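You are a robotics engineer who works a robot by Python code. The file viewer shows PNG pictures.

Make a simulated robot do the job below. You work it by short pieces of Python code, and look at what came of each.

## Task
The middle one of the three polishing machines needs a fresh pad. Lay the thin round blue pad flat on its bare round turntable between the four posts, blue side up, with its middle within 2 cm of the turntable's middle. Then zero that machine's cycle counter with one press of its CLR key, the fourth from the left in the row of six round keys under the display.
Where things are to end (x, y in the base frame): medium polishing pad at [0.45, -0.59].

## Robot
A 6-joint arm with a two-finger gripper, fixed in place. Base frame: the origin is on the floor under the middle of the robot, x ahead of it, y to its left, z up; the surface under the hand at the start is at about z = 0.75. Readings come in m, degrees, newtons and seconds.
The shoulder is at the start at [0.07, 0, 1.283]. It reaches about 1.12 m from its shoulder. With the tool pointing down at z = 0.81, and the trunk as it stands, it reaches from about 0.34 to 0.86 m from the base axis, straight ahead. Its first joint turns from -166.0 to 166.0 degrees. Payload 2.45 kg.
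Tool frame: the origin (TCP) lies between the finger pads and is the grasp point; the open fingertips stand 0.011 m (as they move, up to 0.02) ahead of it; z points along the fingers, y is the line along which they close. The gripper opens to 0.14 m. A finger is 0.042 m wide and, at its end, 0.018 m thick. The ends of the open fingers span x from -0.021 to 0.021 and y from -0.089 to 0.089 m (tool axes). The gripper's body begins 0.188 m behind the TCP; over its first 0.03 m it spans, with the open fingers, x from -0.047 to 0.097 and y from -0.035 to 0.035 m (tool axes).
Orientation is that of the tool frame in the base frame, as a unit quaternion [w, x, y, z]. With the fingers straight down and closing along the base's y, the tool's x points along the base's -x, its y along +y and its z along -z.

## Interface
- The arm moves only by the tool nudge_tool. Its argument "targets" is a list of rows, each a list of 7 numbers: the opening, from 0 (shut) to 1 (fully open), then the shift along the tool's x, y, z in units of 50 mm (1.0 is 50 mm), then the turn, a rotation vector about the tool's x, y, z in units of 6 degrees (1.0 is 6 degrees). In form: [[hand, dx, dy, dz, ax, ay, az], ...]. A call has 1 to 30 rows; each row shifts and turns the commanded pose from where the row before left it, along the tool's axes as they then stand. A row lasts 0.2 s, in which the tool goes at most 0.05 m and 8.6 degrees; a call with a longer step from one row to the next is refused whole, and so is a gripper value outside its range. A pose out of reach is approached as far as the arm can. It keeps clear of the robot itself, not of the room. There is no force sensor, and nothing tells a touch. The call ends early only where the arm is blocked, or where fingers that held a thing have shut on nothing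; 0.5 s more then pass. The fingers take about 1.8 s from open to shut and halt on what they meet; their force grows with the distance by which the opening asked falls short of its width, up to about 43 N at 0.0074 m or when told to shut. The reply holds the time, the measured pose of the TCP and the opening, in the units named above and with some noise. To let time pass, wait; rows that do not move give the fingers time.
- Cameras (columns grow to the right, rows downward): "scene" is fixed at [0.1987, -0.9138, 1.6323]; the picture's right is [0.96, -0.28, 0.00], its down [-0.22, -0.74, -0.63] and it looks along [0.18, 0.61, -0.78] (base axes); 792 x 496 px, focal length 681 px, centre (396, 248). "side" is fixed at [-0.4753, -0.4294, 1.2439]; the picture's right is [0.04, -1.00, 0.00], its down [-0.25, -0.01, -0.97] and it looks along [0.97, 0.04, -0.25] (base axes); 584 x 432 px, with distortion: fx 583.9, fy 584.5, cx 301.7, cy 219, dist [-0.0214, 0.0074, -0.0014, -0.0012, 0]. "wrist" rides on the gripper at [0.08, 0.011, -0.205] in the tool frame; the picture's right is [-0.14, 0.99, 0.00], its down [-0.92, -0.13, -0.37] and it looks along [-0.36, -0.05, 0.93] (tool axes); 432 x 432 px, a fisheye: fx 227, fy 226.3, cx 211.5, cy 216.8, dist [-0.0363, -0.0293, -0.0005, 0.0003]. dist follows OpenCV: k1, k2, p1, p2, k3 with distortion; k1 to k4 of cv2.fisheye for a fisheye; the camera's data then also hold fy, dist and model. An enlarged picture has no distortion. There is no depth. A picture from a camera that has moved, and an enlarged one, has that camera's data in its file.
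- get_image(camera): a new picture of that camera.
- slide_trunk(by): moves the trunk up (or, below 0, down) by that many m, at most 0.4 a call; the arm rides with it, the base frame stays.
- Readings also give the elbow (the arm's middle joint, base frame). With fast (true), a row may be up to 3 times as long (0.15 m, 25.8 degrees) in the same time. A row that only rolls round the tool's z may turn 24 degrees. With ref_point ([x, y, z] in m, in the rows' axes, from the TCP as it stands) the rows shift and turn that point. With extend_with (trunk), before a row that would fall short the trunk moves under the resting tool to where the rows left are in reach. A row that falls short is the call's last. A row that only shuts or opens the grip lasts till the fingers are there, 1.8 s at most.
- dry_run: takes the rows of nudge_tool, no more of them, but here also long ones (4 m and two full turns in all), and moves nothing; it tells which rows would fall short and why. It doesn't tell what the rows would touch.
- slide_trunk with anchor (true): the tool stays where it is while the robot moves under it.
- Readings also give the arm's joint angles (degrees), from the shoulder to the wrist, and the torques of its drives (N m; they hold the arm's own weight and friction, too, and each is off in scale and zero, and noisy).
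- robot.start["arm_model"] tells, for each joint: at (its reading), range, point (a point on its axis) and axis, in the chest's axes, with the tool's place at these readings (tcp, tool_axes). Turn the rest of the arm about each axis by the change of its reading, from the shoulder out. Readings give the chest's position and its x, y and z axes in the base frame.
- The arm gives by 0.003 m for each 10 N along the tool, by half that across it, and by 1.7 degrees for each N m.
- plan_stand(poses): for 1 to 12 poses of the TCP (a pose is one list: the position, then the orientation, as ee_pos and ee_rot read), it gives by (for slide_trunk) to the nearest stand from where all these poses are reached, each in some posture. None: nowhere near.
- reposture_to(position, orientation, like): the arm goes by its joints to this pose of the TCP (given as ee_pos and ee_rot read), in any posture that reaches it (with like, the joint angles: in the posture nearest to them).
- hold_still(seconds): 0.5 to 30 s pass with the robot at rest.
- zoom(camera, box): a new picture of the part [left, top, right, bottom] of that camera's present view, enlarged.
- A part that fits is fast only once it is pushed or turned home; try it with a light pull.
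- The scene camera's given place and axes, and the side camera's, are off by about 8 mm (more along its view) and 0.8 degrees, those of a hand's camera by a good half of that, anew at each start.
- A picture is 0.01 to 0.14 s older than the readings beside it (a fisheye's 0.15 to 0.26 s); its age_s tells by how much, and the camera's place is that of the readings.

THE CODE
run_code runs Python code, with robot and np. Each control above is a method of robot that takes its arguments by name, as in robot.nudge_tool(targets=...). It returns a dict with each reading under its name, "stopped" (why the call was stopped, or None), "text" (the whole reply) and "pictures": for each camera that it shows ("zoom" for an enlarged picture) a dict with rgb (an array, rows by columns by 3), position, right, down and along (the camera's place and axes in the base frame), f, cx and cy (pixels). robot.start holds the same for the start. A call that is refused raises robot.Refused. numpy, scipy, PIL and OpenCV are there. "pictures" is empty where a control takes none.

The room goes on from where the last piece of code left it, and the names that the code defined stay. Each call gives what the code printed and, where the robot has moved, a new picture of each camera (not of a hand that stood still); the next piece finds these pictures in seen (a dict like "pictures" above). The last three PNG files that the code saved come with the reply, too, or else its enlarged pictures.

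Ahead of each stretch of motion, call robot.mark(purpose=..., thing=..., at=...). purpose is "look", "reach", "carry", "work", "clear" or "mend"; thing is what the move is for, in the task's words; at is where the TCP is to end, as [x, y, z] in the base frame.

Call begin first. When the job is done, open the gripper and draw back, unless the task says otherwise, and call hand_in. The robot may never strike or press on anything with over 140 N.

Request:
begin()

```text
The code runs in /workdir/runs/start0.
time: 0.0
ee_pos: [0.1128, -0.5729, 1.2248]
ee_rot: [0.0, 0.0, 1.0, 0.001]
width: 0.1398
joint angles: [85.7, 23.3, 0.0, 88.3, 0.0, 68.4, -85.7]
joint torques: [-0.06, -21.32, 1.03, -9.28, -0.1, -0.04, -0.17]
elbow: [0.0861, -0.1981, 1.6514]
trunk travel left (down, up): [-0.093, 0.137]
chest position: [0.04, 0.001, 1.2824]
chest axes: [[1.0, 0.0002, 0.0], [-0.0002, 1.0, 0.0], [0.0, 0.0, 1.0]]
at 0 s; pictures: scene, wrist, side
```

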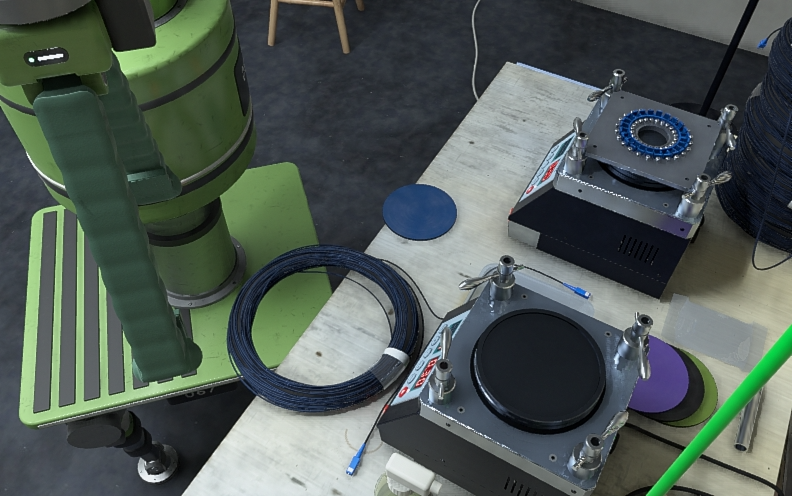

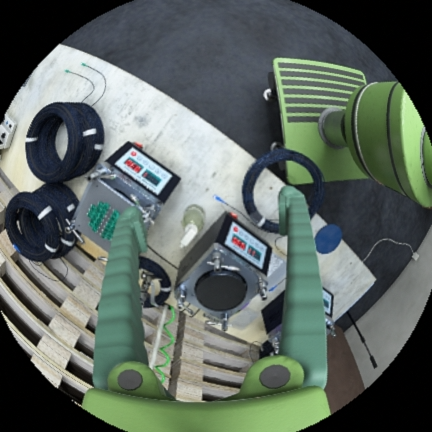

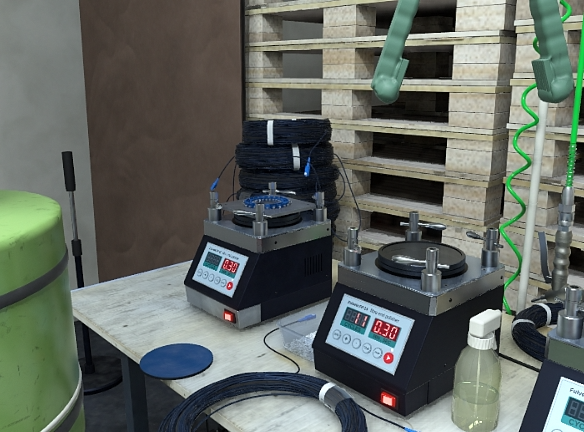

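```python
import json
s=robot.start
print({k:(v if k!='pictures' else None) for k,v in s.items()})
for k,p in s['pictures'].items():
    print(k,{a:b for a,b in p.items() if a!='rgb'})
z1=robot.zoom(camera='scene',box=[360,160,490,270])
z2=robot.zoom(camera='side',box=[110,310,250,415])
z3=robot.zoom(camera='side',box=[310,280,430,390])
for z in (z1,z2,z3):
    p=z['pictures']['zoom']; print(p['rgb'].shape,{a:b for a,b in p.items() if a!='rgb'})
```

```text
{'stopped': None, 'text': 'time: 0.0\nee_pos: [0.1128, -0.5729, 1.2248]\nee_rot: [0.0, 0.0, 1.0, 0.001]\nwidth: 0.1398\njoint angles: [85.7, 23.3, 0.0, 88.3, 0.0, 68.4, -85.7]\njoint torques: [-0.06, -21.32, 1.03, -9.28, -0.1, -0.04, -0.17]\nelbow: [0.0861, -0.1981, 1.6514]\ntrunk travel left (down, up): [-0.093, 0.137]\nchest position: [0.04, 0.001, 1.2824]\nchest axes: [[1.0, 0.0002, 0.0], [-0.0002, 1.0, 0.0], [0.0, 0.0, 1.0]]', 'time': 0.0, 'ee_pos': [0.1128, -0.5729, 1.2248], 'ee_rot': [0.0, 0.0, 1.0, 0.001], 'width': 0.1398, 'joint angles': [85.7, 23.3, 0.0, 88.3, 0.0, 68.4, -85.7], 'joint torques': [-0.06, -21.32, 1.03, -9.28, -0.1, -0.04, -0.17], 'elbow': [0.0861, -0.1981, 1.6514], 'trunk travel left (down, up)': [-0.093, 0.137], 'chest position': [0.04, 0.001, 1.2824], 'chest axes': [[1.0, 0.0002, 0.0], [-0.0002, 1.0, 0.0], [0.0, 0.0, 1.0]], 'pictures': None, 'arm_model': {'at': [85.68, 23.34, 0.0, 88.31, -0.01, 68.35, -85.7], 'range': [[-164.0, 164.0], [-84.0, 118.0], [0.0, 0.0], [2.0, 147.0], [-164.0, 164.0], [-115.0, 115.0], [-172.0, 172.0]], 'point': [[0.03, 0.0, -0.175], [0.03, 0.0, 0.0], [0.0337, -0.0493, 0.1146], [0.0452, -0.201, 0.3661], [0.0549, -0.3296, 0.358], [0.0731, -0.5717, 0.2617], [0.0731, -0.5717, 0.1917]], 'axis': [[0.0, 0.0, -1.0], [0.9972, 0.0753, 0.0], [0.0, 0.0, 0.0], [0.9972, 0.0753, 0.0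], [0.0699, -0.9268, -0.3689], [0.9972, 0.0753, -0.0001], [-0.0001, 0.0, -1.0]], 'slides': [False, False, False, False, False, False, False], 'tcp': [0.0731, -0.5717, -0.0583], 'tool_axes': [[-1.0, -0.0002, 0.0001], [-0.0002, 1.0, 0.0], [-0.0001, 0.0, -1.0]]}}
scene {'position': array([ 0.1987, -0.9138,  1.6323]), 'right': array([ 0.9602, -0.2793,  0.    ]), 'down': array([-0.2165, -0.7442, -0.6318]), 'along': array([ 0.1765,  0.6067, -0.7751]), 'f': 681.4, 'cx': 396.0, 'cy': 248.0, 'age_s': 0.072}
wrist {'position': array([ 0.0339, -0.56  ,  1.429 ]), 'right': array([1.381e-01, 9.905e-01, 2.000e-04]), 'down': array([ 0.9209, -0.1285,  0.3682]), 'along': array([ 0.3647, -0.0508, -0.9297]), 'f': 227.0, 'cx': 211.5, 'cy': 216.8, 'fy': 226.3, 'dist': array([-0.0363, -0.0293, -0.0005,  0.0003]), 'model': 'fisheye', 'age_s': 0.195}
side {'position': array([-0.4753, -0.4294,  1.2439]), 'right': array([ 0.0398, -0.9992,  0.    ]), 'down': array([-0.2463, -0.0098, -0.9691]), 'along': array([ 0.9684,  0.0386, -0.2465]), 'f': 583.9, 'cx': 301.7, 'cy': 219.0, 'fy': 584.5, 'dist': array([-0.0214,  0.0074, -0.0014, -0.0012,  0.    ]), 'model': 'radial', 'age_s': 0.083}
(496, 792, 3) {'position': array([ 0.1987, -0.9138,  1.6323]), 'right': array([ 0.9602, -0.2793,  0.    ]), 'down': array([-0.2165, -0.7442, -0.6318]), 'along': array([ 0.1765,  0.6067, -0.7751]), 'f': 3072.4, 'cx': 265.2, 'cy': 396.8, 'age_s': 0.072}
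(436, 584, 3) {'position': array([-0.4753, -0.4294,  1.2439]), 'right': array([ 0.0398, -0.9992,  0.    ]), 'down': array([-0.2463, -0.0098, -0.9691]), 'along': array([ 0.9684,  0.0386, -0.2465]), 'f': 2407.5, 'cx': 795.4, 'cy': -375.4, 'age_s': 0.083}
(436, 584, 3) {'position': array([-0.4753, -0.4294,  1.2439]), 'right': array([ 0.0398, -0.9992,  0.    ]), 'down': array([-0.2463, -0.0098, -0.9691]), 'along': array([ 0.9684,  0.0386, -0.2465]), 'f': 2302.1, 'cx': 21.5, 'cy': -240.4, 'age_s': 0.083}
at 0 s; pictures: 002_zoom.png, 003_zoom.png, 004_zoom.png
```

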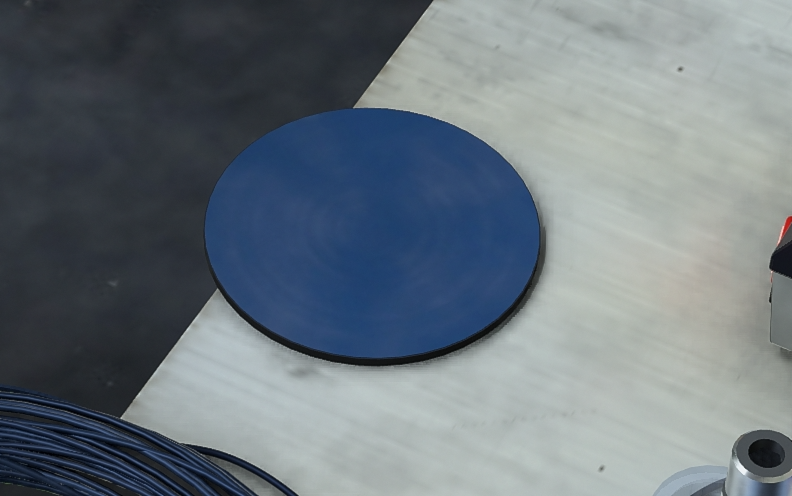

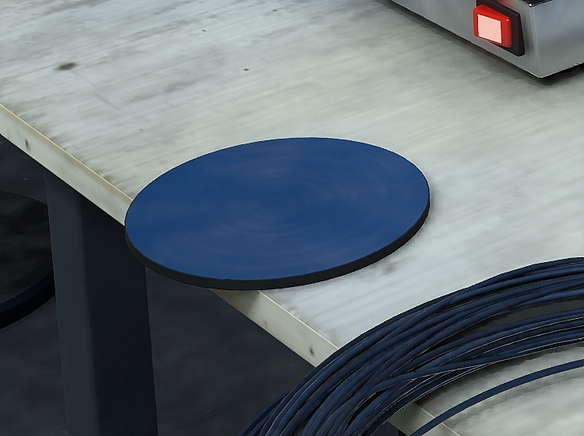

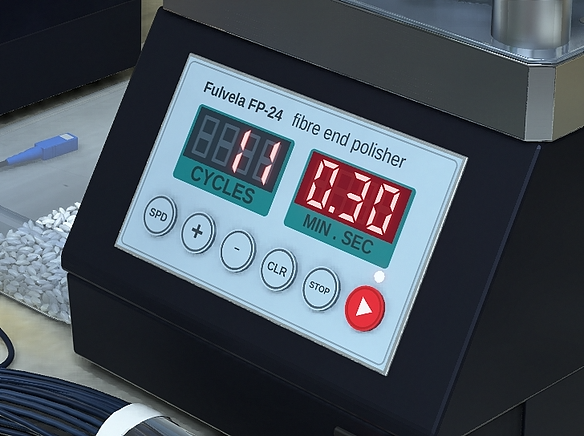

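```python
import cv2
from PIL import Image
from scipy.spatial.transform import Rotation as Rot
from scipy.optimize import least_squares
def ray(p,u,v):
    fx=p['f']; fy=p.get('fy',fx)
    K=np.array([[fx,0,p['cx']],[0,fy,p['cy']],[0,0,1.]])
    pt=np.array([[[u,v]]],float)
    if p.get('model')=='fisheye':
        x,y=cv2.fisheye.undistortPoints(pt,K,np.array(p['dist']).reshape(4,1))[0,0]
    elif p.get('model')=='radial':
        x,y=cv2.undistortPoints(pt,K,np.array(p['dist']))[0,0]
    else:
        x,y=(u-p['cx'])/fx,(v-p['cy'])/fy
    d=np.array(p['right'])*x+np.array(p['down'])*y+np.array(p['along'])
    return np.array(p['position'],float),d/np.linalg.norm(d)
def proj(p,X):
    X=np.atleast_2d(np.array(X,float))-np.array(p['position'])
    c=np.stack([X@p['right'],X@p['down'],X@p['along']],1)
    fx=p['f']; fy=p.get('fy',fx)
    K=np.array([[fx,0,p['cx']],[0,fy,p['cy']],[0,0,1.]])
    if p.get('model')=='fisheye':
        return cv2.fisheye.projectPoints(c.reshape(-1,1,3),np.zeros(3),np.zeros(3),K,np.array(p['dist']).reshape(4,1))[0].reshape(-1,2)
    if p.get('model')=='radial':
        return cv2.projectPoints(c.reshape(-1,1,3),np.zeros(3),np.zeros(3),K,np.array(p['dist']))[0].reshape(-1,2)
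    return np.stack([c[:,0]/c[:,2]*fx+p['cx'],c[:,1]/c[:,2]*fy+p['cy']],1)
def onz(p,u,v,z):
    o,d=ray(p,u,v); return o+d*(z-o[2])/d[2]
def tri(*rs):
    A=np.zeros((3,3));b=np.zeros(3)
    for o,d in rs:
        M=np.eye(3)-np.outer(d,d);A+=M;b+=M@o
    X=np.linalg.solve(A,b)
    return X,[float(np.linalg.norm(np.cross(X-o,d))) for o,d in rs]
def Z(cam,box):
    return robot.zoom(camera=cam,box=box)['pictures']['zoom']
padS=z1['pictures']['zoom'];padD=z2['pictures']['zoom'];keyD=z3['pictures']['zoom']
mS=Z('scene',[400,240,700,490])
mD=Z('side',[320,195,520,330])
kS=Z('scene',[370,300,490,430])
np.set_printoptions(precision=4,suppress=True)
print(tri(ray(padS,372,233),ray(padD,277,209)))
```

```text
(array([ 0.4603, -0.1635,  0.7482]), [0.006782901301720602, 0.006782901301720582])
at 0 s; pictures: 005_zoom.png, 006_zoom.png, 007_zoom.png
```

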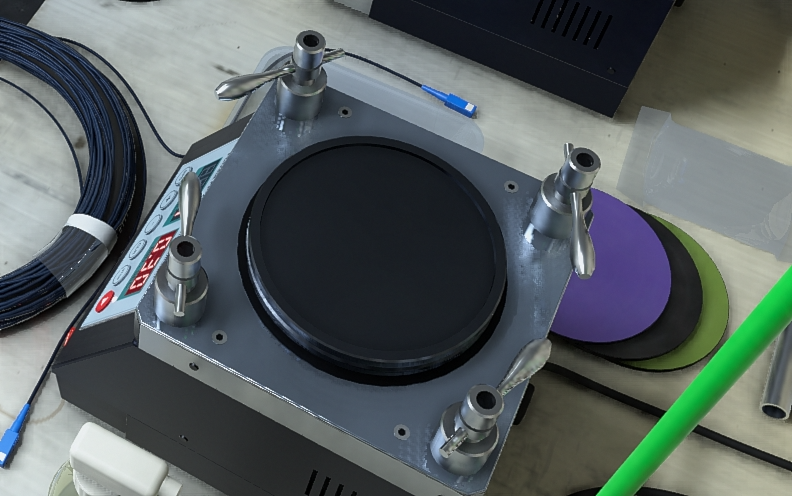

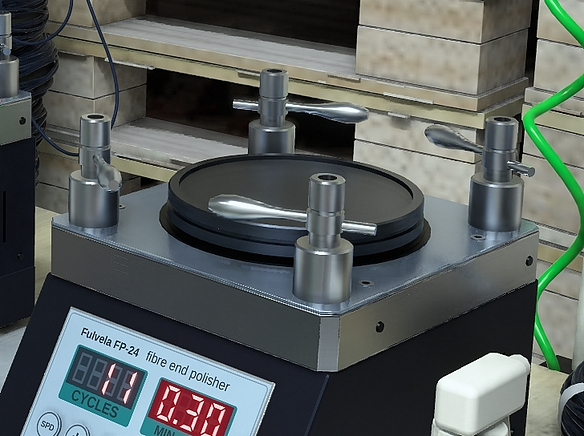

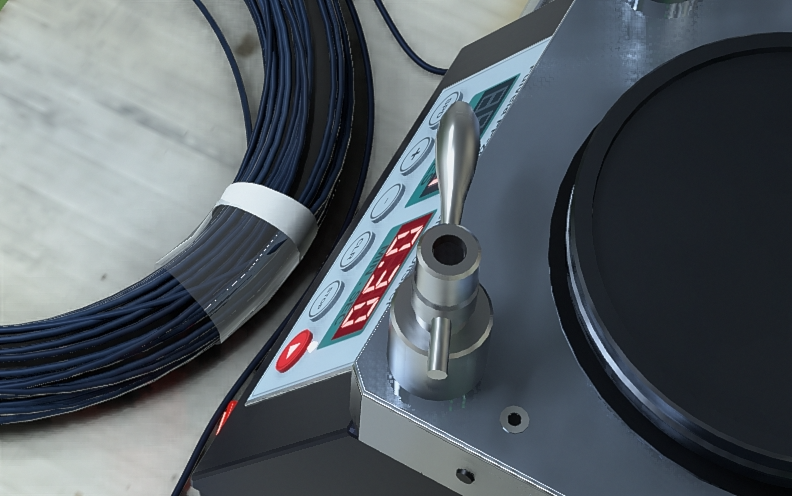

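```python
P={'A':((310,41),(95,118)),'B':((584,160),(274,71)),'C':((484,400),(502,120)),'D':((184,249),(327,178))}
for k,(a,b) in P.items(): print(k,tri(ray(mS,*a),ray(mD,*b)))
Kp={'+':((416,155),(197,231)),'-':((387,202),(237,249)),'CLR':((357,250),(277,268)),'STOP':((326,299),(320,288)),'go':((293,351),(364,308))}
for k,(a,b) in Kp.items(): print(k,tri(ray(kS,*a),ray(keyD,*b)))
print('tt',tri(ray(mS,378,249),ray(mD,296,189)))
S0=s['pictures']['scene'];W0=s['pictures']['wrist'];D0=s['pictures']['side']
for uv in [(507,62),(183,495)]: print(onz(S0,*uv,0.75))
for uv in [(434,0),(354,107),(218,290),(120,417)]: print(onz(padS,*uv,0.75))
for uv in [(0,103),(134,198),(260,291),(337,346)]: print('D',onz(padD,*uv,0.75))
w1=Z('wrist',[170,190,300,330])
w2=Z('wrist',[230,130,390,290])
Image.fromarray(W0['rgb']).resize((1000,1000),Image.LANCZOS).save('w0.png')
Image.fromarray(w1['rgb']).resize((864,864),Image.LANCZOS).save('w1.png')
Image.fromarray(w2['rgb']).resize((864,864),Image.LANCZOS).save('w2.png')
print({a:b for a,b in w1.items() if a!='rgb'},w1['rgb'].shape)
```

```text
A (array([ 0.4638, -0.4736,  0.9926]), [0.00419605055144065, 0.004196050551440628])
B (array([ 0.5801, -0.5934,  0.9921]), [0.00267780672707691, 0.0026778067270769837])
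C (array([ 0.4622, -0.705 ,  0.9924]), [0.0016998352889726048, 0.0016998352889726765])
D (array([ 0.346 , -0.5852,  0.9934]), [0.0029722243762257752, 0.0029722243762259704])
+ (array([ 0.3853, -0.4629,  0.831 ]), [0.004249128629429096, 0.004249128629429061])
- (array([ 0.3694, -0.4783,  0.831 ]), [0.004183045366182593, 0.004183045366182767])
CLR (array([ 0.3536, -0.4933,  0.8309]), [0.00397730232530078, 0.003977302325300977])
STOP (array([ 0.3376, -0.5085,  0.8308]), [0.004089018314566825, 0.004089018314566915])
go (array([ 0.3212, -0.5239,  0.8311]), [0.0037422034266956774, 0.0037422034266954116])
tt (array([ 0.4631, -0.5918,  0.9497]), [0.0014465434436769502, 0.0014465434436770393])
[0.7726 0.2052 0.75  ]
[ 0.0211 -0.541   0.75  ]
[ 0.5259 -0.0392  0.75  ]
[ 0.4757 -0.0891  0.75  ]
[ 0.397  -0.1677  0.75  ]
[ 0.3455 -0.2175  0.75  ]
D [ 0.5442 -0.0168  0.75  ]
D [ 0.4547 -0.1078  0.75  ]
D [ 0.38   -0.1818  0.75  ]
D [ 0.3407 -0.2216  0.75  ]
{'position': array([ 0.0339, -0.56  ,  1.429 ]), 'right': array([0.1381, 0.9905, 0.0002]), 'down': array([ 0.9209, -0.1285,  0.3682]), 'along': array([ 0.3647, -0.0508, -0.9297]), 'f': 597.7, 'cx': 138.5, 'cy': 75.3, 'age_s': 0.195} (432, 432, 3)
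at 0 s; pictures: w0.png, w1.png, w2.png
```

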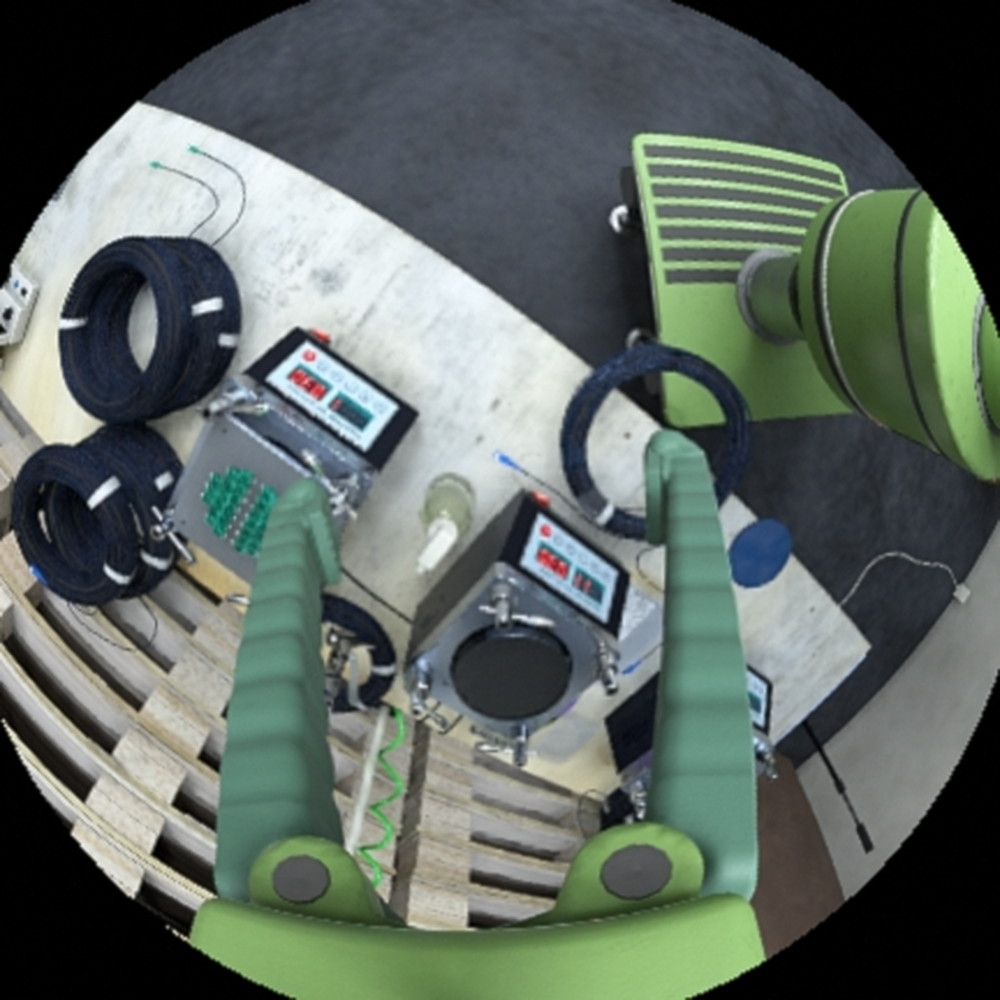

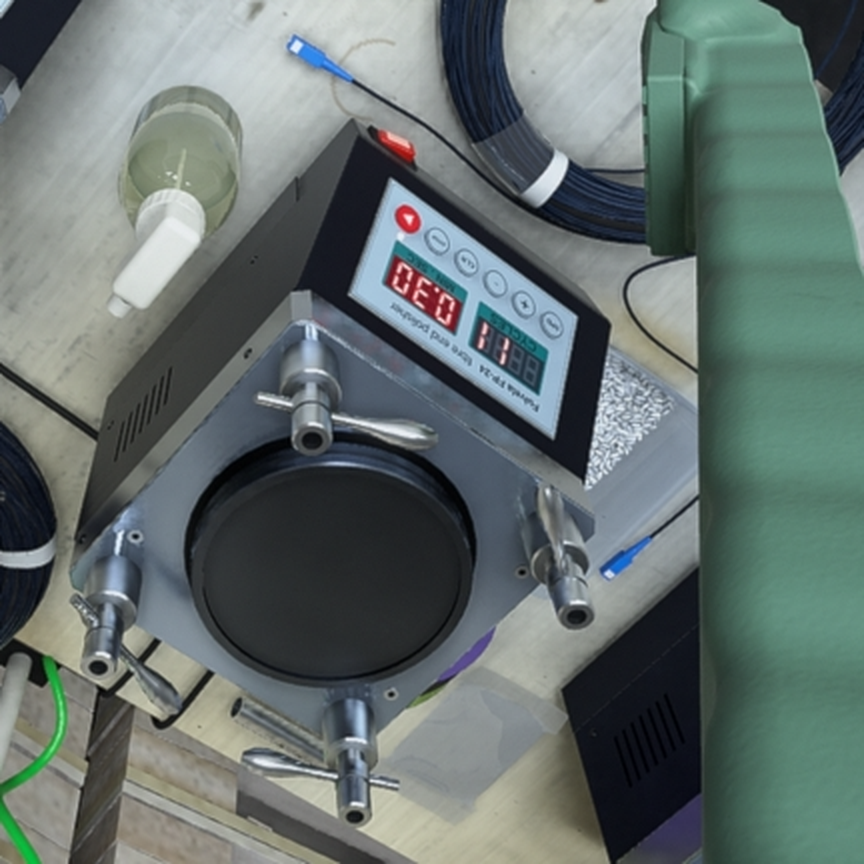

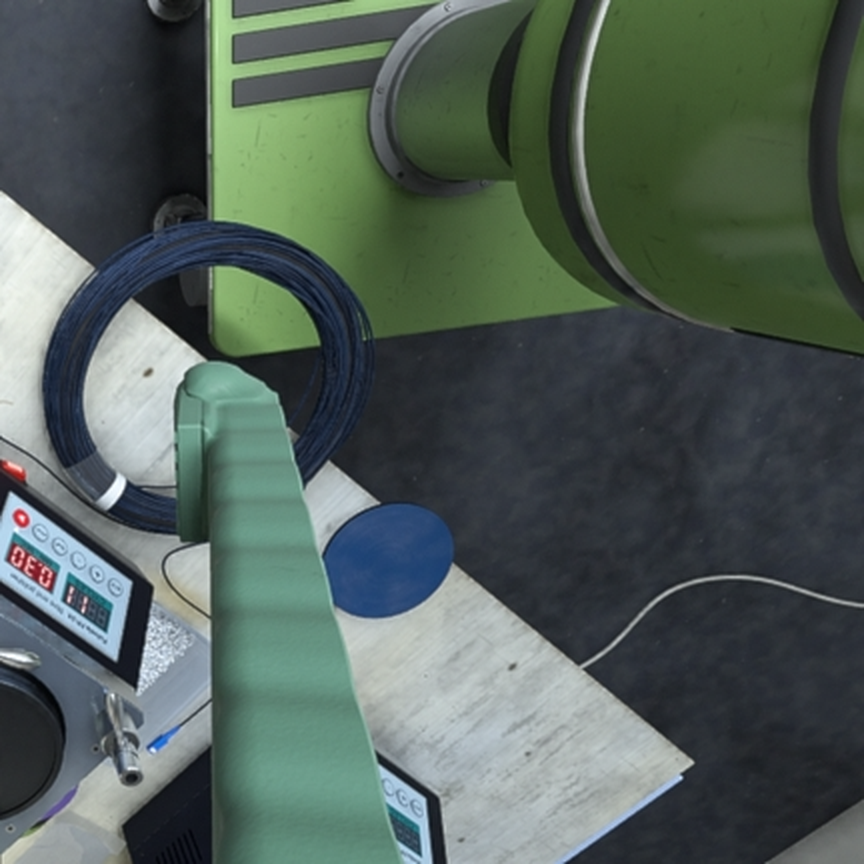

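```python
f1=Z('side',[350,40,430,115])
f2=Z('side',[510,40,584,115])
f3=Z('scene',[100,270,240,400])
```

```text
at 0 s; pictures: 010_zoom.png, 011_zoom.png, 012_zoom.png
```

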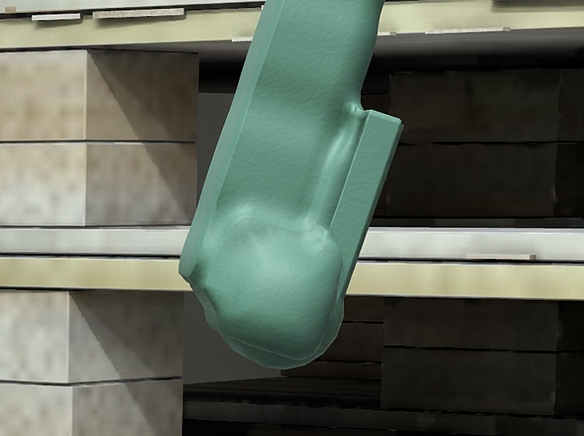

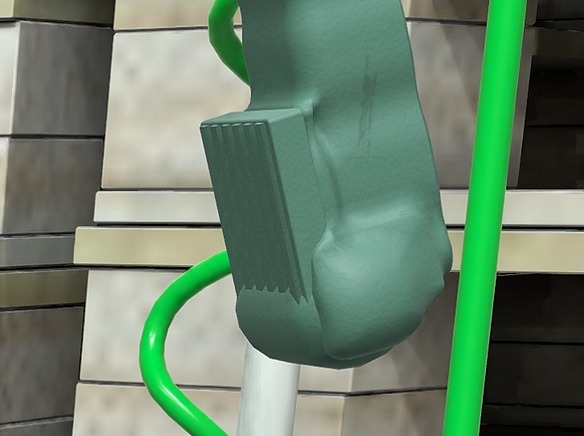

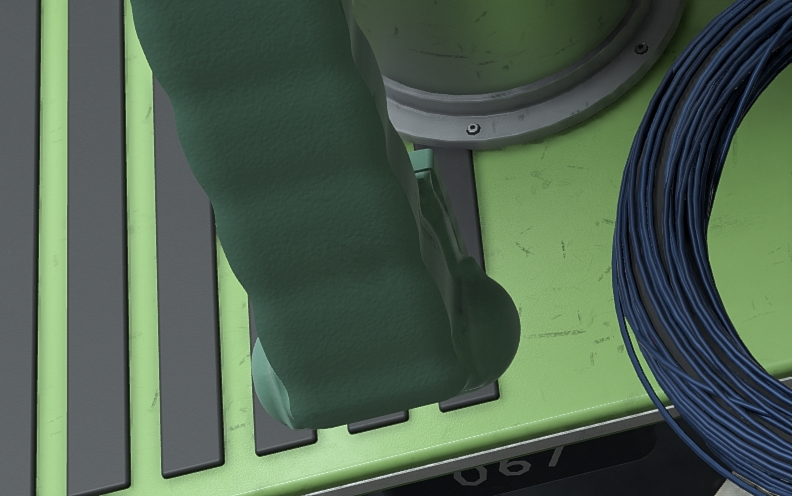

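```python
f4=Z('scene',[90,120,220,230])
f5=Z('wrist',[100,190,170,270])
f6=Z('wrist',[260,170,330,250])
Image.fromarray(f4['rgb']).save('a.png')
Image.fromarray(f5['rgb']).resize((864,864),Image.LANCZOS).save('b.png')
Image.fromarray(f6['rgb']).resize((864,864),Image.LANCZOS).save('c.png')
print(f5['rgb'].shape)
```

```text
(432, 432, 3)
at 0 s; pictures: a.png, b.png, c.png
```

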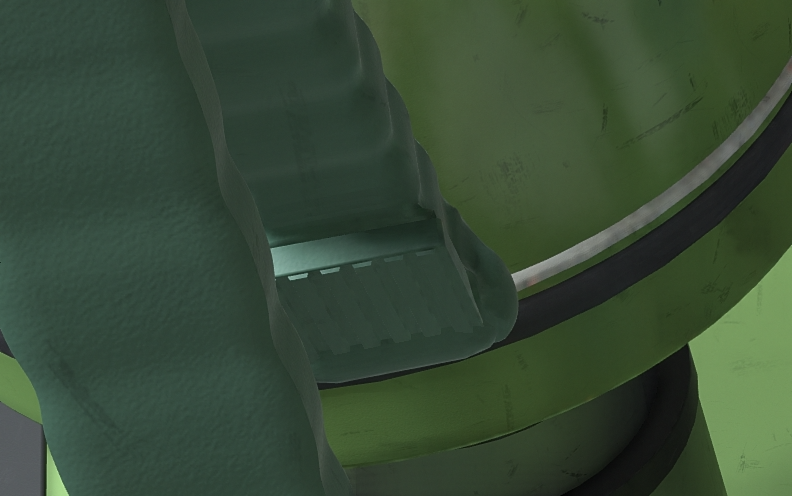

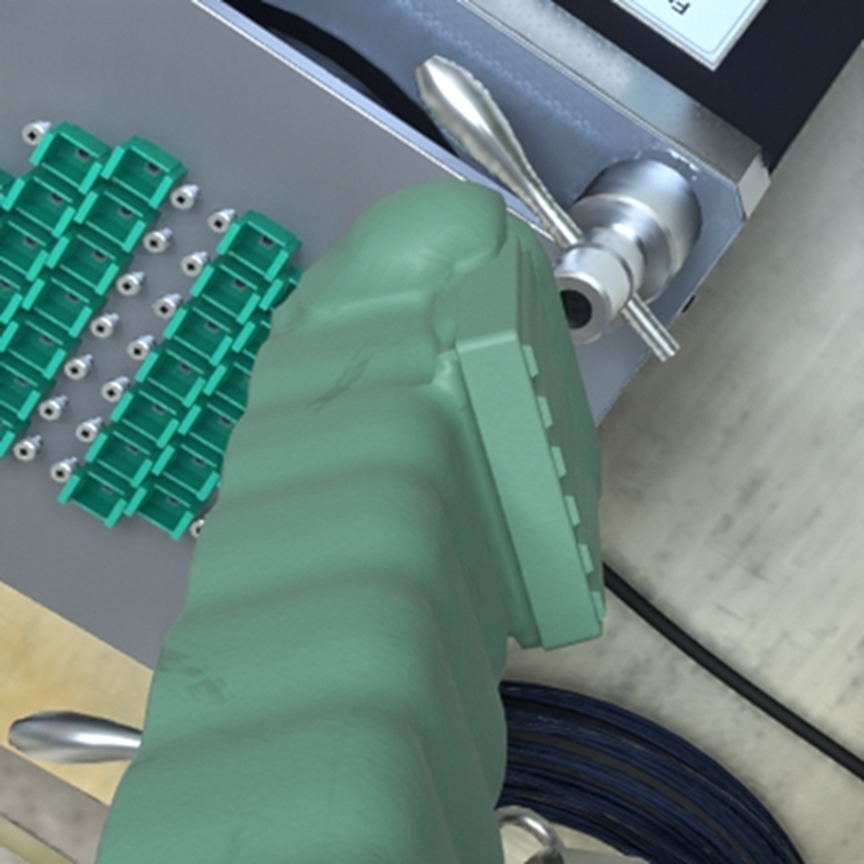

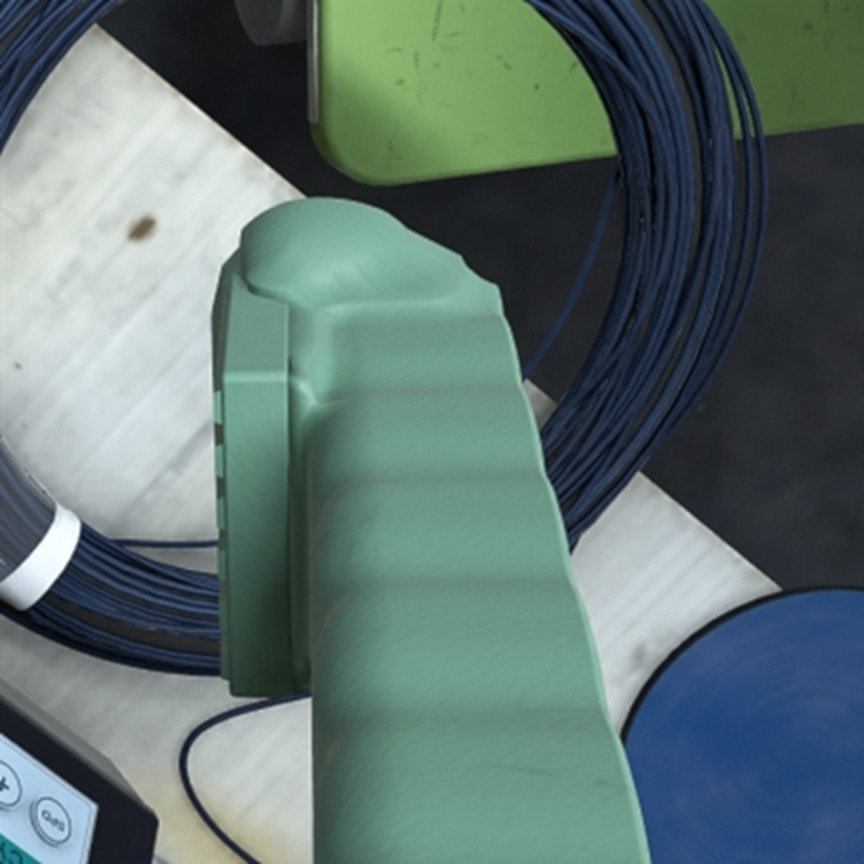

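```python
tS=Z('scene',[380,40,680,250])
tD=Z('side',[60,170,340,380])
tW=Z('wrist',[300,210,400,320])
Image.fromarray(tS['rgb']).resize((1584,992),Image.LANCZOS).save('a.png')
Image.fromarray(tD['rgb']).resize((1168,872),Image.LANCZOS).save('b.png')
Image.fromarray(tW['rgb']).resize((864,864),Image.LANCZOS).save('c.png')
```

```text
at 0 s; pictures: a.png, b.png, c.png
```

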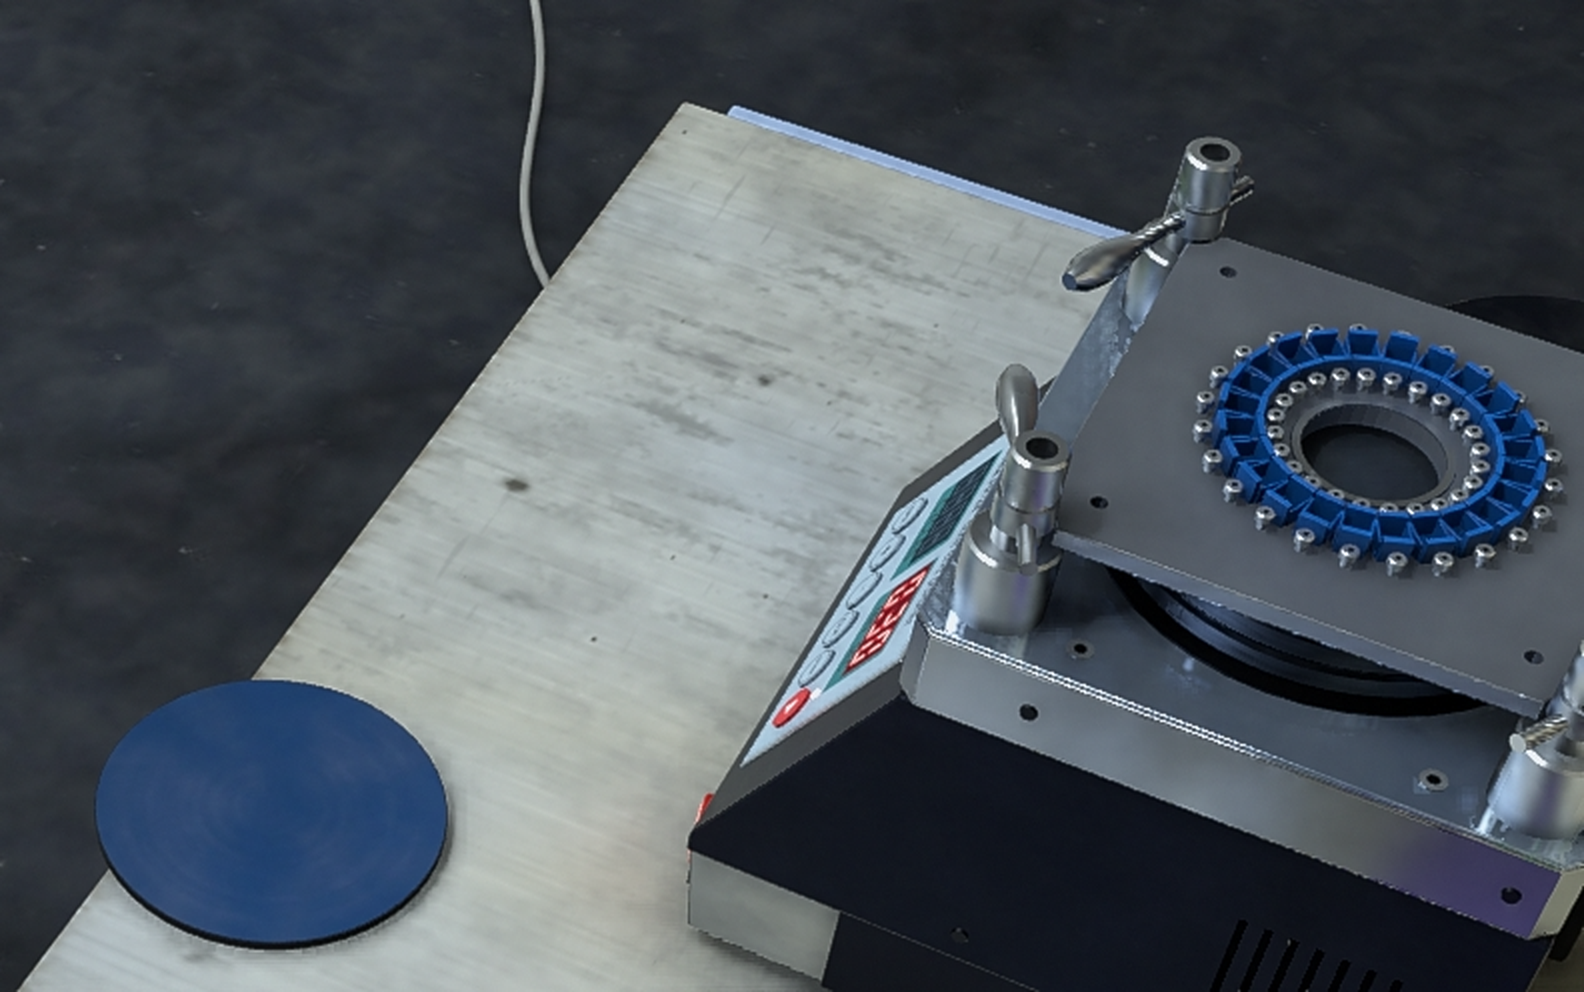

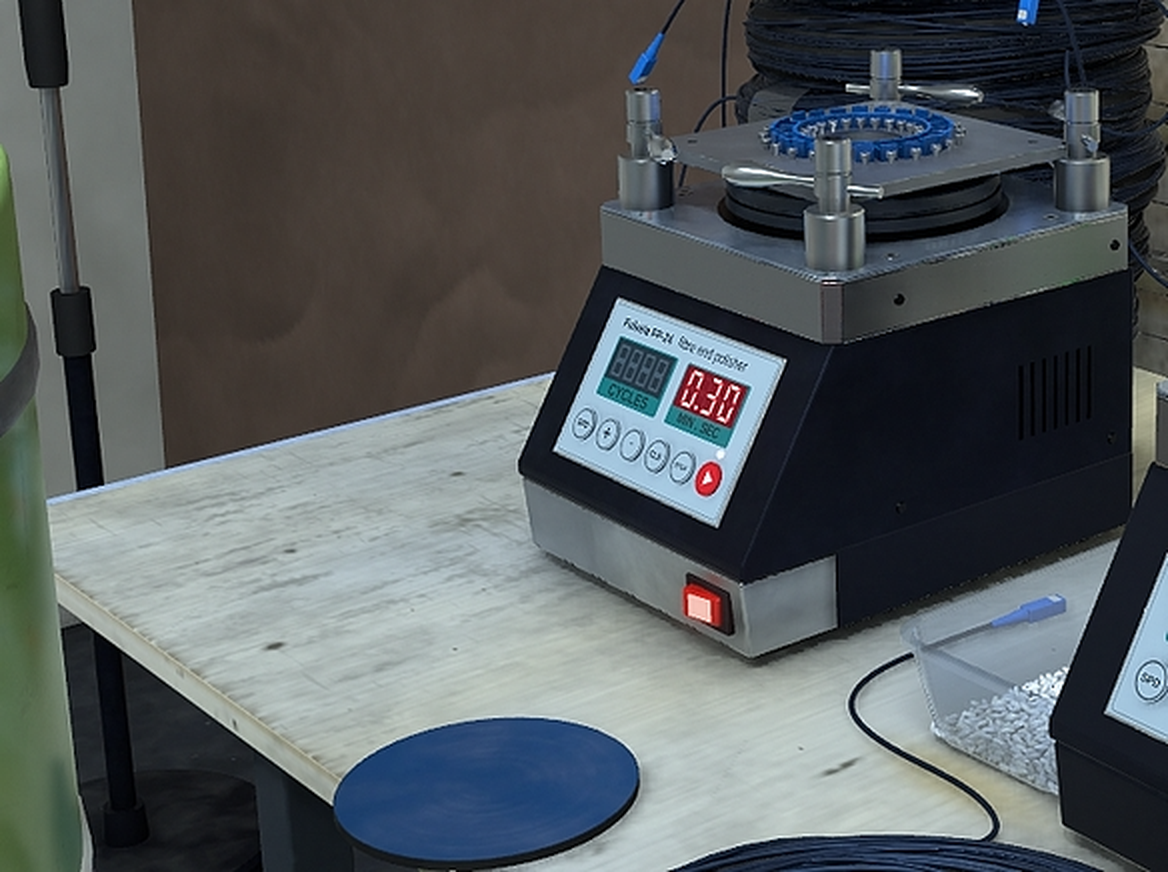

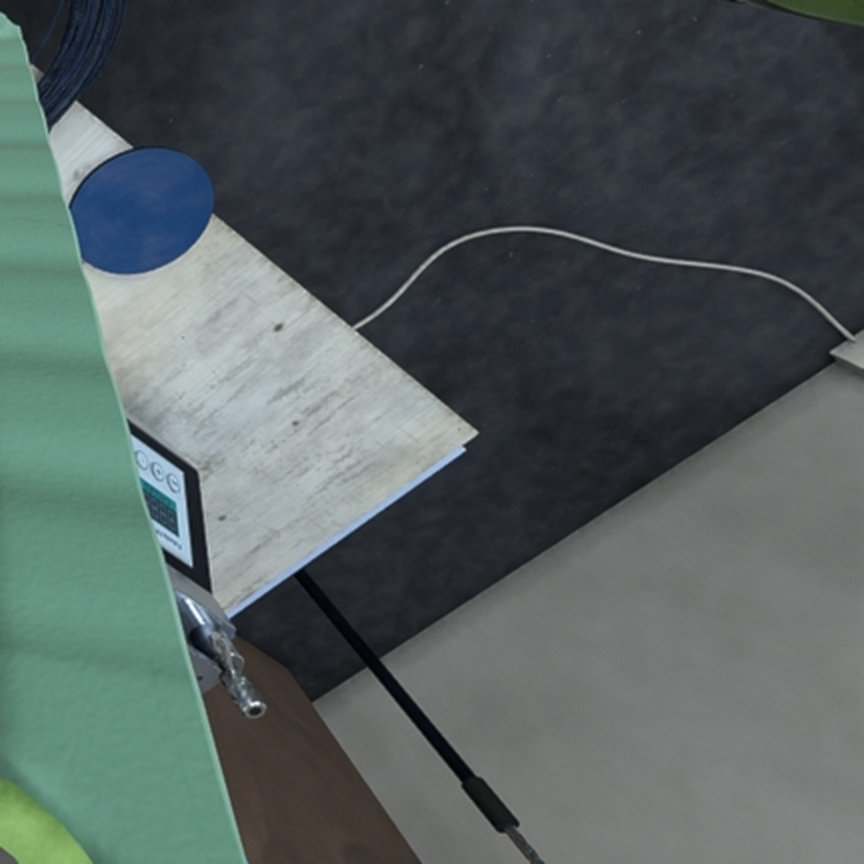

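```python
def Rq(q): return Rot.from_quat([q[1],q[2],q[3],q[0]]).as_matrix()
def qR(R):
    q=Rot.from_matrix(R).as_quat(); return [float(q[3]),float(q[0]),float(q[1]),float(q[2])]
def camR(p):
    M=np.stack([p['right'],p['down'],p['along']],1); U,_,V=np.linalg.svd(M); return U@V
def corr(p,c):
    R=camR(p); q=dict(p); q['position']=np.array(p['position'])+R@c[:3]
    R2=R@Rot.from_rotvec(c[3:]).as_matrix(); q['right'],q['down'],q['along']=R2.T; return q
pose0=(np.array(s['ee_pos']),Rq(s['ee_rot']))
OBS=[] # (name, cam, pic, uv, pose or None, sigma_px)
def add(name,cam,p,uv,sc=1,pose=None,sig=1.2):
    OBS.append((name,cam,{a:b for a,b in p.items() if a!='rgb'},(np.array(uv,float)+0.5)/sc,pose,sig))
for k,(a,b) in P.items(): add(k,'scene',mS,a); add(k,'side',mD,b)
for k,(a,b) in Kp.items(): add(k,'scene',kS,a,sig=2); add(k,'side',keyD,b,sig=2)
for k,uv in {'D':(312,437),'A':(575,615),'B':(354,817),'C':(98,666),'sC':(136,537),'sB':(392,694),'sA':(520,573),'go':(407,218),'STOP':(437,240),'CLR':(467,262),'-':(496,283),'+':(525,304),'SPD':(552,325)}.items(): add(k,'wrist',w1,uv,2,sig=0.7)
add('SPD','side',keyD,(159,214))
for k,uv in {'sA':(345,112),'sB':(511,187),'sC':(401,432),'sD':(219,337),'hD':(194,366)}.items(): add(k,'scene',mS,uv)
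for k,uv in {'sD':(366,283),'sC':(478,237),'hD':(380,327)}.items(): add(k,'side',mD,uv)
add('hD','wrist',w1,(248,353),2,sig=0.7)
for k,uv in {'t1':(517,485),'t2':(765,380),'LA':(1214,152),'LD':(1042,447),'Lgo':(791,707),'Lh':(1029,712),'Lh2':(1511,895),'tc':(684,102)}.items(): add(k,'scene',tS,uv,2)
for k,uv in {'t1':(274,646),'t2':(290,551),'LA':(643,91),'LD':(833,140),'Lgo':(708,479),'Lh':(899,299),'Lh2':(1114,245),'t3':(457,474)}.items(): add(k,'side',tD,uv,2)
for k,uv in {'t1':(278,327),'t2':(296,423),'LA':(254,711),'t3':(221,518),'tc':(479,433)}.items(): add(k,'wrist',tW,uv,2,sig=0.7)
add('t4','scene',padS,(680,69)); add('t4','side',padD,(246,70))
add('pad','scene',padS,(372,230),sig=2); add('pad','side',padD,(280,205),sig=2); add('pad','wrist',tW,(142,210),2,sig=1.5)
# finger pad corners  F(sx)(sy)
add('F++','side',f1,(401,119),pose=pose0,sig=3); add('F+-','side',f2,(268,121),pose=pose0,sig=3); add('F--','side',f2,(203,122),pose=pose0,sig=3)
add('F-+','scene',f4,(443,246),pose=pose0,sig=3); add('F--','scene',f3,(433,150),pose=pose0,sig=3)
add('F+-','wrist',f5,(516,332),2,pose0,2); add('F--','wrist',f5,(601,634),2,pose0,2); add('F++','wrist',f6,(224,373),2,pose0,2); add('F-+','wrist',f6,(231,695),2,pose0,2)
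CAMS=['scene','side','wrist']
def BA(verbose=True):
    names=sorted({o[0] for o in OBS if o[0][0] not in 'FGH'})
    fam=sorted({o[0][0] for o in OBS if o[0][0] in 'FGH'})
    X0=[tri(*[ray(o[2],*o[3]) for o in OBS if o[0]==n])[0] for n in names]
    x0=np.concatenate([np.zeros(18),np.tile([0.014,0.06,-0.02],len(fam)),np.ravel(X0)])
    nf=3*len(fam)
    def un(x): return {c:x[6*i:6*i+6] for i,c in enumerate(CAMS)},dict(zip(fam,x[18:18+nf].reshape(-1,3))),dict(zip(names,x[18+nf:].reshape(-1,3)))
    def res(x):
        C,F,X=un(x); r=[]
        for n,c,p,uv,pose,sig in OBS:
            if n[0] in 'FGH': pt=pose[0]+pose[1]@(F[n[0]]*[1 if n[1]=='+' else -1,1 if n[2]=='+' else -1,1])
            else: pt=X[n]
            r+=list((proj(corr(p,C[c]),pt)[0]-uv)/sig)
        for c in CAMS:
            k=0.55 if c=='wrist' else 1
            r+=list(C[c]/(k*np.array([.0046,.0046,.008,.008,.008,.008])))
        for grp in ([n for n in names if n[0]=='t'],['A','B','C','D','LA','LD'],['sA','sB','sC','sD'],['SPD','+','-','CLR','STOP','go','Lgo'],['hD','Lh','Lh2']):
            zz=np.array([X[n][2] for n in grp]); r+=list((zz-zz.mean())/0.0004)
        return np.array(r)
    sol=least_squares(res,x0,x_scale=0.01,loss='soft_l1',f_scale=2)
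    C,F,X=un(sol.x); sd=un(np.sqrt(np.diag(np.linalg.inv(sol.jac.T@sol.jac))))
    if verbose:
        for c in CAMS: print(c,C[c][:3],np.degrees(C[c][3:]))
        print('F',F)
        for n in names: print(n,X[n],sd[2][n])
        r=res(sol.x)
        print('big',[(o[0],o[1],r[2*i:2*i+2].round(1)) for i,o in enumerate(OBS) if np.abs(r[2*i:2*i+2]).max()>1.5], 'rms',np.sqrt(np.mean(r[:2*len(OBS)]**2)))
    return C,F,X
C,F,X=BA()
```

```text
scene [-0.0047  0.0041  0.0113] [-0.4527 -0.0856 -0.3113]
side [ 0.0004  0.0011 -0.0043] [0.0807 0.026  0.2473]
wrist [-0.0005 -0.0005 -0.0078] [ 0.2524 -0.1264 -0.0372]
F {'F': array([ 0.016 ,  0.0632, -0.0286])}
+ [ 0.3783 -0.4666  0.8301] [0.0033 0.0017 0.0056]
- [ 0.3626 -0.4819  0.8301] [0.0032 0.0016 0.0056]
A [ 0.4539 -0.4781  0.9923] [0.0038 0.0015 0.0045]
B [ 0.5685 -0.5961  0.9925] [0.005  0.0013 0.0045]
C [ 0.4535 -0.7066  0.9924] [0.0038 0.0017 0.0045]
CLR [ 0.3471 -0.4969  0.83  ] [0.003  0.0014 0.0056]
D [ 0.339  -0.5883  0.9924] [0.0026 0.0009 0.0044]
LA [ 0.748  -0.1923  0.9924] [0.0072 0.0046 0.0045]
LD [ 0.635  -0.3035  0.9924] [0.0058 0.0034 0.0045]
Lgo [ 0.6097 -0.2427  0.83  ] [0.0059 0.004  0.0056]
Lh [ 0.6347 -0.3342  0.9131] [0.006  0.0032 0.005 ]
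Lh2 [ 0.737  -0.4383  0.9131] [0.0071 0.0024 0.0051]
SPD [ 0.3942 -0.4516  0.83  ] [0.0035 0.0018 0.0056]
STOP [ 0.3312 -0.5122  0.83  ] [0.0029 0.0013 0.0056]
go [ 0.3153 -0.5275  0.83  ] [0.0027 0.0012 0.0056]
hD [ 0.3395 -0.6191  0.9131] [0.0028 0.0011 0.005 ]
pad [ 0.4499 -0.1713  0.7509] [0.0045 0.0046 0.0064]
sA [ 0.4795 -0.4943  0.9314] [0.0042 0.0016 0.0049]
sB [ 0.5535 -0.5704  0.9312] [0.0049 0.0014 0.0049]
sC [ 0.4289 -0.6909  0.9313] [0.0036 0.0016 0.0049]
sD [ 0.3546 -0.6142  0.9313] [0.0029 0.0011 0.0049]
t1 [ 0.5965 -0.0294  0.746 ] [0.0061 0.0063 0.0066]
t2 [0.7161 0.0025 0.746 ] [0.0075 0.0068 0.0066]
t3 [ 0.8341 -0.0579  0.746 ] [0.009  0.0064 0.0066]
t4 [ 0.5952 -0.1185  0.746 ] [0.006  0.0053 0.0065]
tc [0.7539 0.1865 0.746 ] [0.008  0.009  0.0066]
big [] rms 0.28116582899592196
at 0 s; pictures: none, as the robot has not moved
```

```python
def cs(p): return corr(p,C['scene'])
def cd(p): return corr(p,C['side'])
def cw(p): return corr(p,C['wrist'])
def bluecont(p):
    im=cv2.GaussianBlur(p['rgb'],(3,3),0).astype(int)
    m=((im[...,2]-im[...,0]>28)&(im[...,2]>65)).astype(np.uint8)
    m=cv2.morphologyEx(m,cv2.MORPH_OPEN,np.ones((7,7),np.uint8))
    cn=max(cv2.findContours(m,cv2.RETR_EXTERNAL,cv2.CHAIN_APPROX_NONE)[0],key=cv2.contourArea)
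    return cn[:,0,:]+0.5
def circ(pts):
    pts=np.array(pts)[:,:2]
    so=least_squares(lambda x:np.linalg.norm(pts-x[:2],axis=1)-x[2],[*pts.mean(0),0.06],loss='soft_l1',f_scale=0.0005)
    return so.x,np.std(so.fun)
for p in (cs(padS),cd(padD)):
    print(circ([onz(p,*uv,0.751) for uv in bluecont(p)[::5]]))
nrm=np.array([-1,1,0])/2**.5; alo=np.array([1,1,0])/2**.5
for p,L in ((cs(padS),[(434,0),(354,107),(218,290),(120,417)]),(cd(padD),[(0,103),(134,198),(260,291),(337,346)])):
    for uv in L:
        e=onz(p,*uv,0.746); print(e,(e-X['pad'])@nrm,(e-X['pad'])@alo)
rS=Z('scene',[460,295,620,440])
rD=Z('side',[370,230,475,295])
rW=Z('wrist',[188,258,256,322])
Image.fromarray((255*(rS['rgb']/255.)**0.55).astype(np.uint8)).resize((1584,992),Image.LANCZOS).save('a.png')
Image.fromarray((255*(rD['rgb']/255.)**0.6).astype(np.uint8)).resize((1168,872),Image.LANCZOS).save('b.png')
Image.fromarray((255*(rW['rgb']/255.)**0.6).astype(np.uint8)).resize((864,864),Image.LANCZOS).save('c.png')
```

```text
(array([ 0.45  , -0.1705,  0.0635]), np.float64(0.00016541688278047905))
(array([ 0.4506, -0.1708,  0.0635]), np.float64(0.00023774640080689808))
[ 0.5127 -0.0538  0.746 ] 0.038707929045907793 0.1275588323186201
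[ 0.4637 -0.1027  0.746 ] 0.03873488446610372 0.058293311823930584
[ 0.3868 -0.18    0.746 ] 0.03850775255483336 -0.05076906536138776
[ 0.3364 -0.229   0.746 ] 0.03950962130564701 -0.12098863887480883
[ 0.5555 -0.011   0.746 ] 0.038670721785029546 0.18809230199005147
[ 0.4638 -0.1035  0.746 ] 0.038179145347934526 0.057789393687452936
[ 0.3872 -0.1785  0.746 ] 0.039295085564170704 -0.04938527689003232
[ 0.347  -0.2188  0.746 ] 0.0391798274855096 -0.10632360408640068
at 0 s; pictures: a.png, b.png, c.png
```

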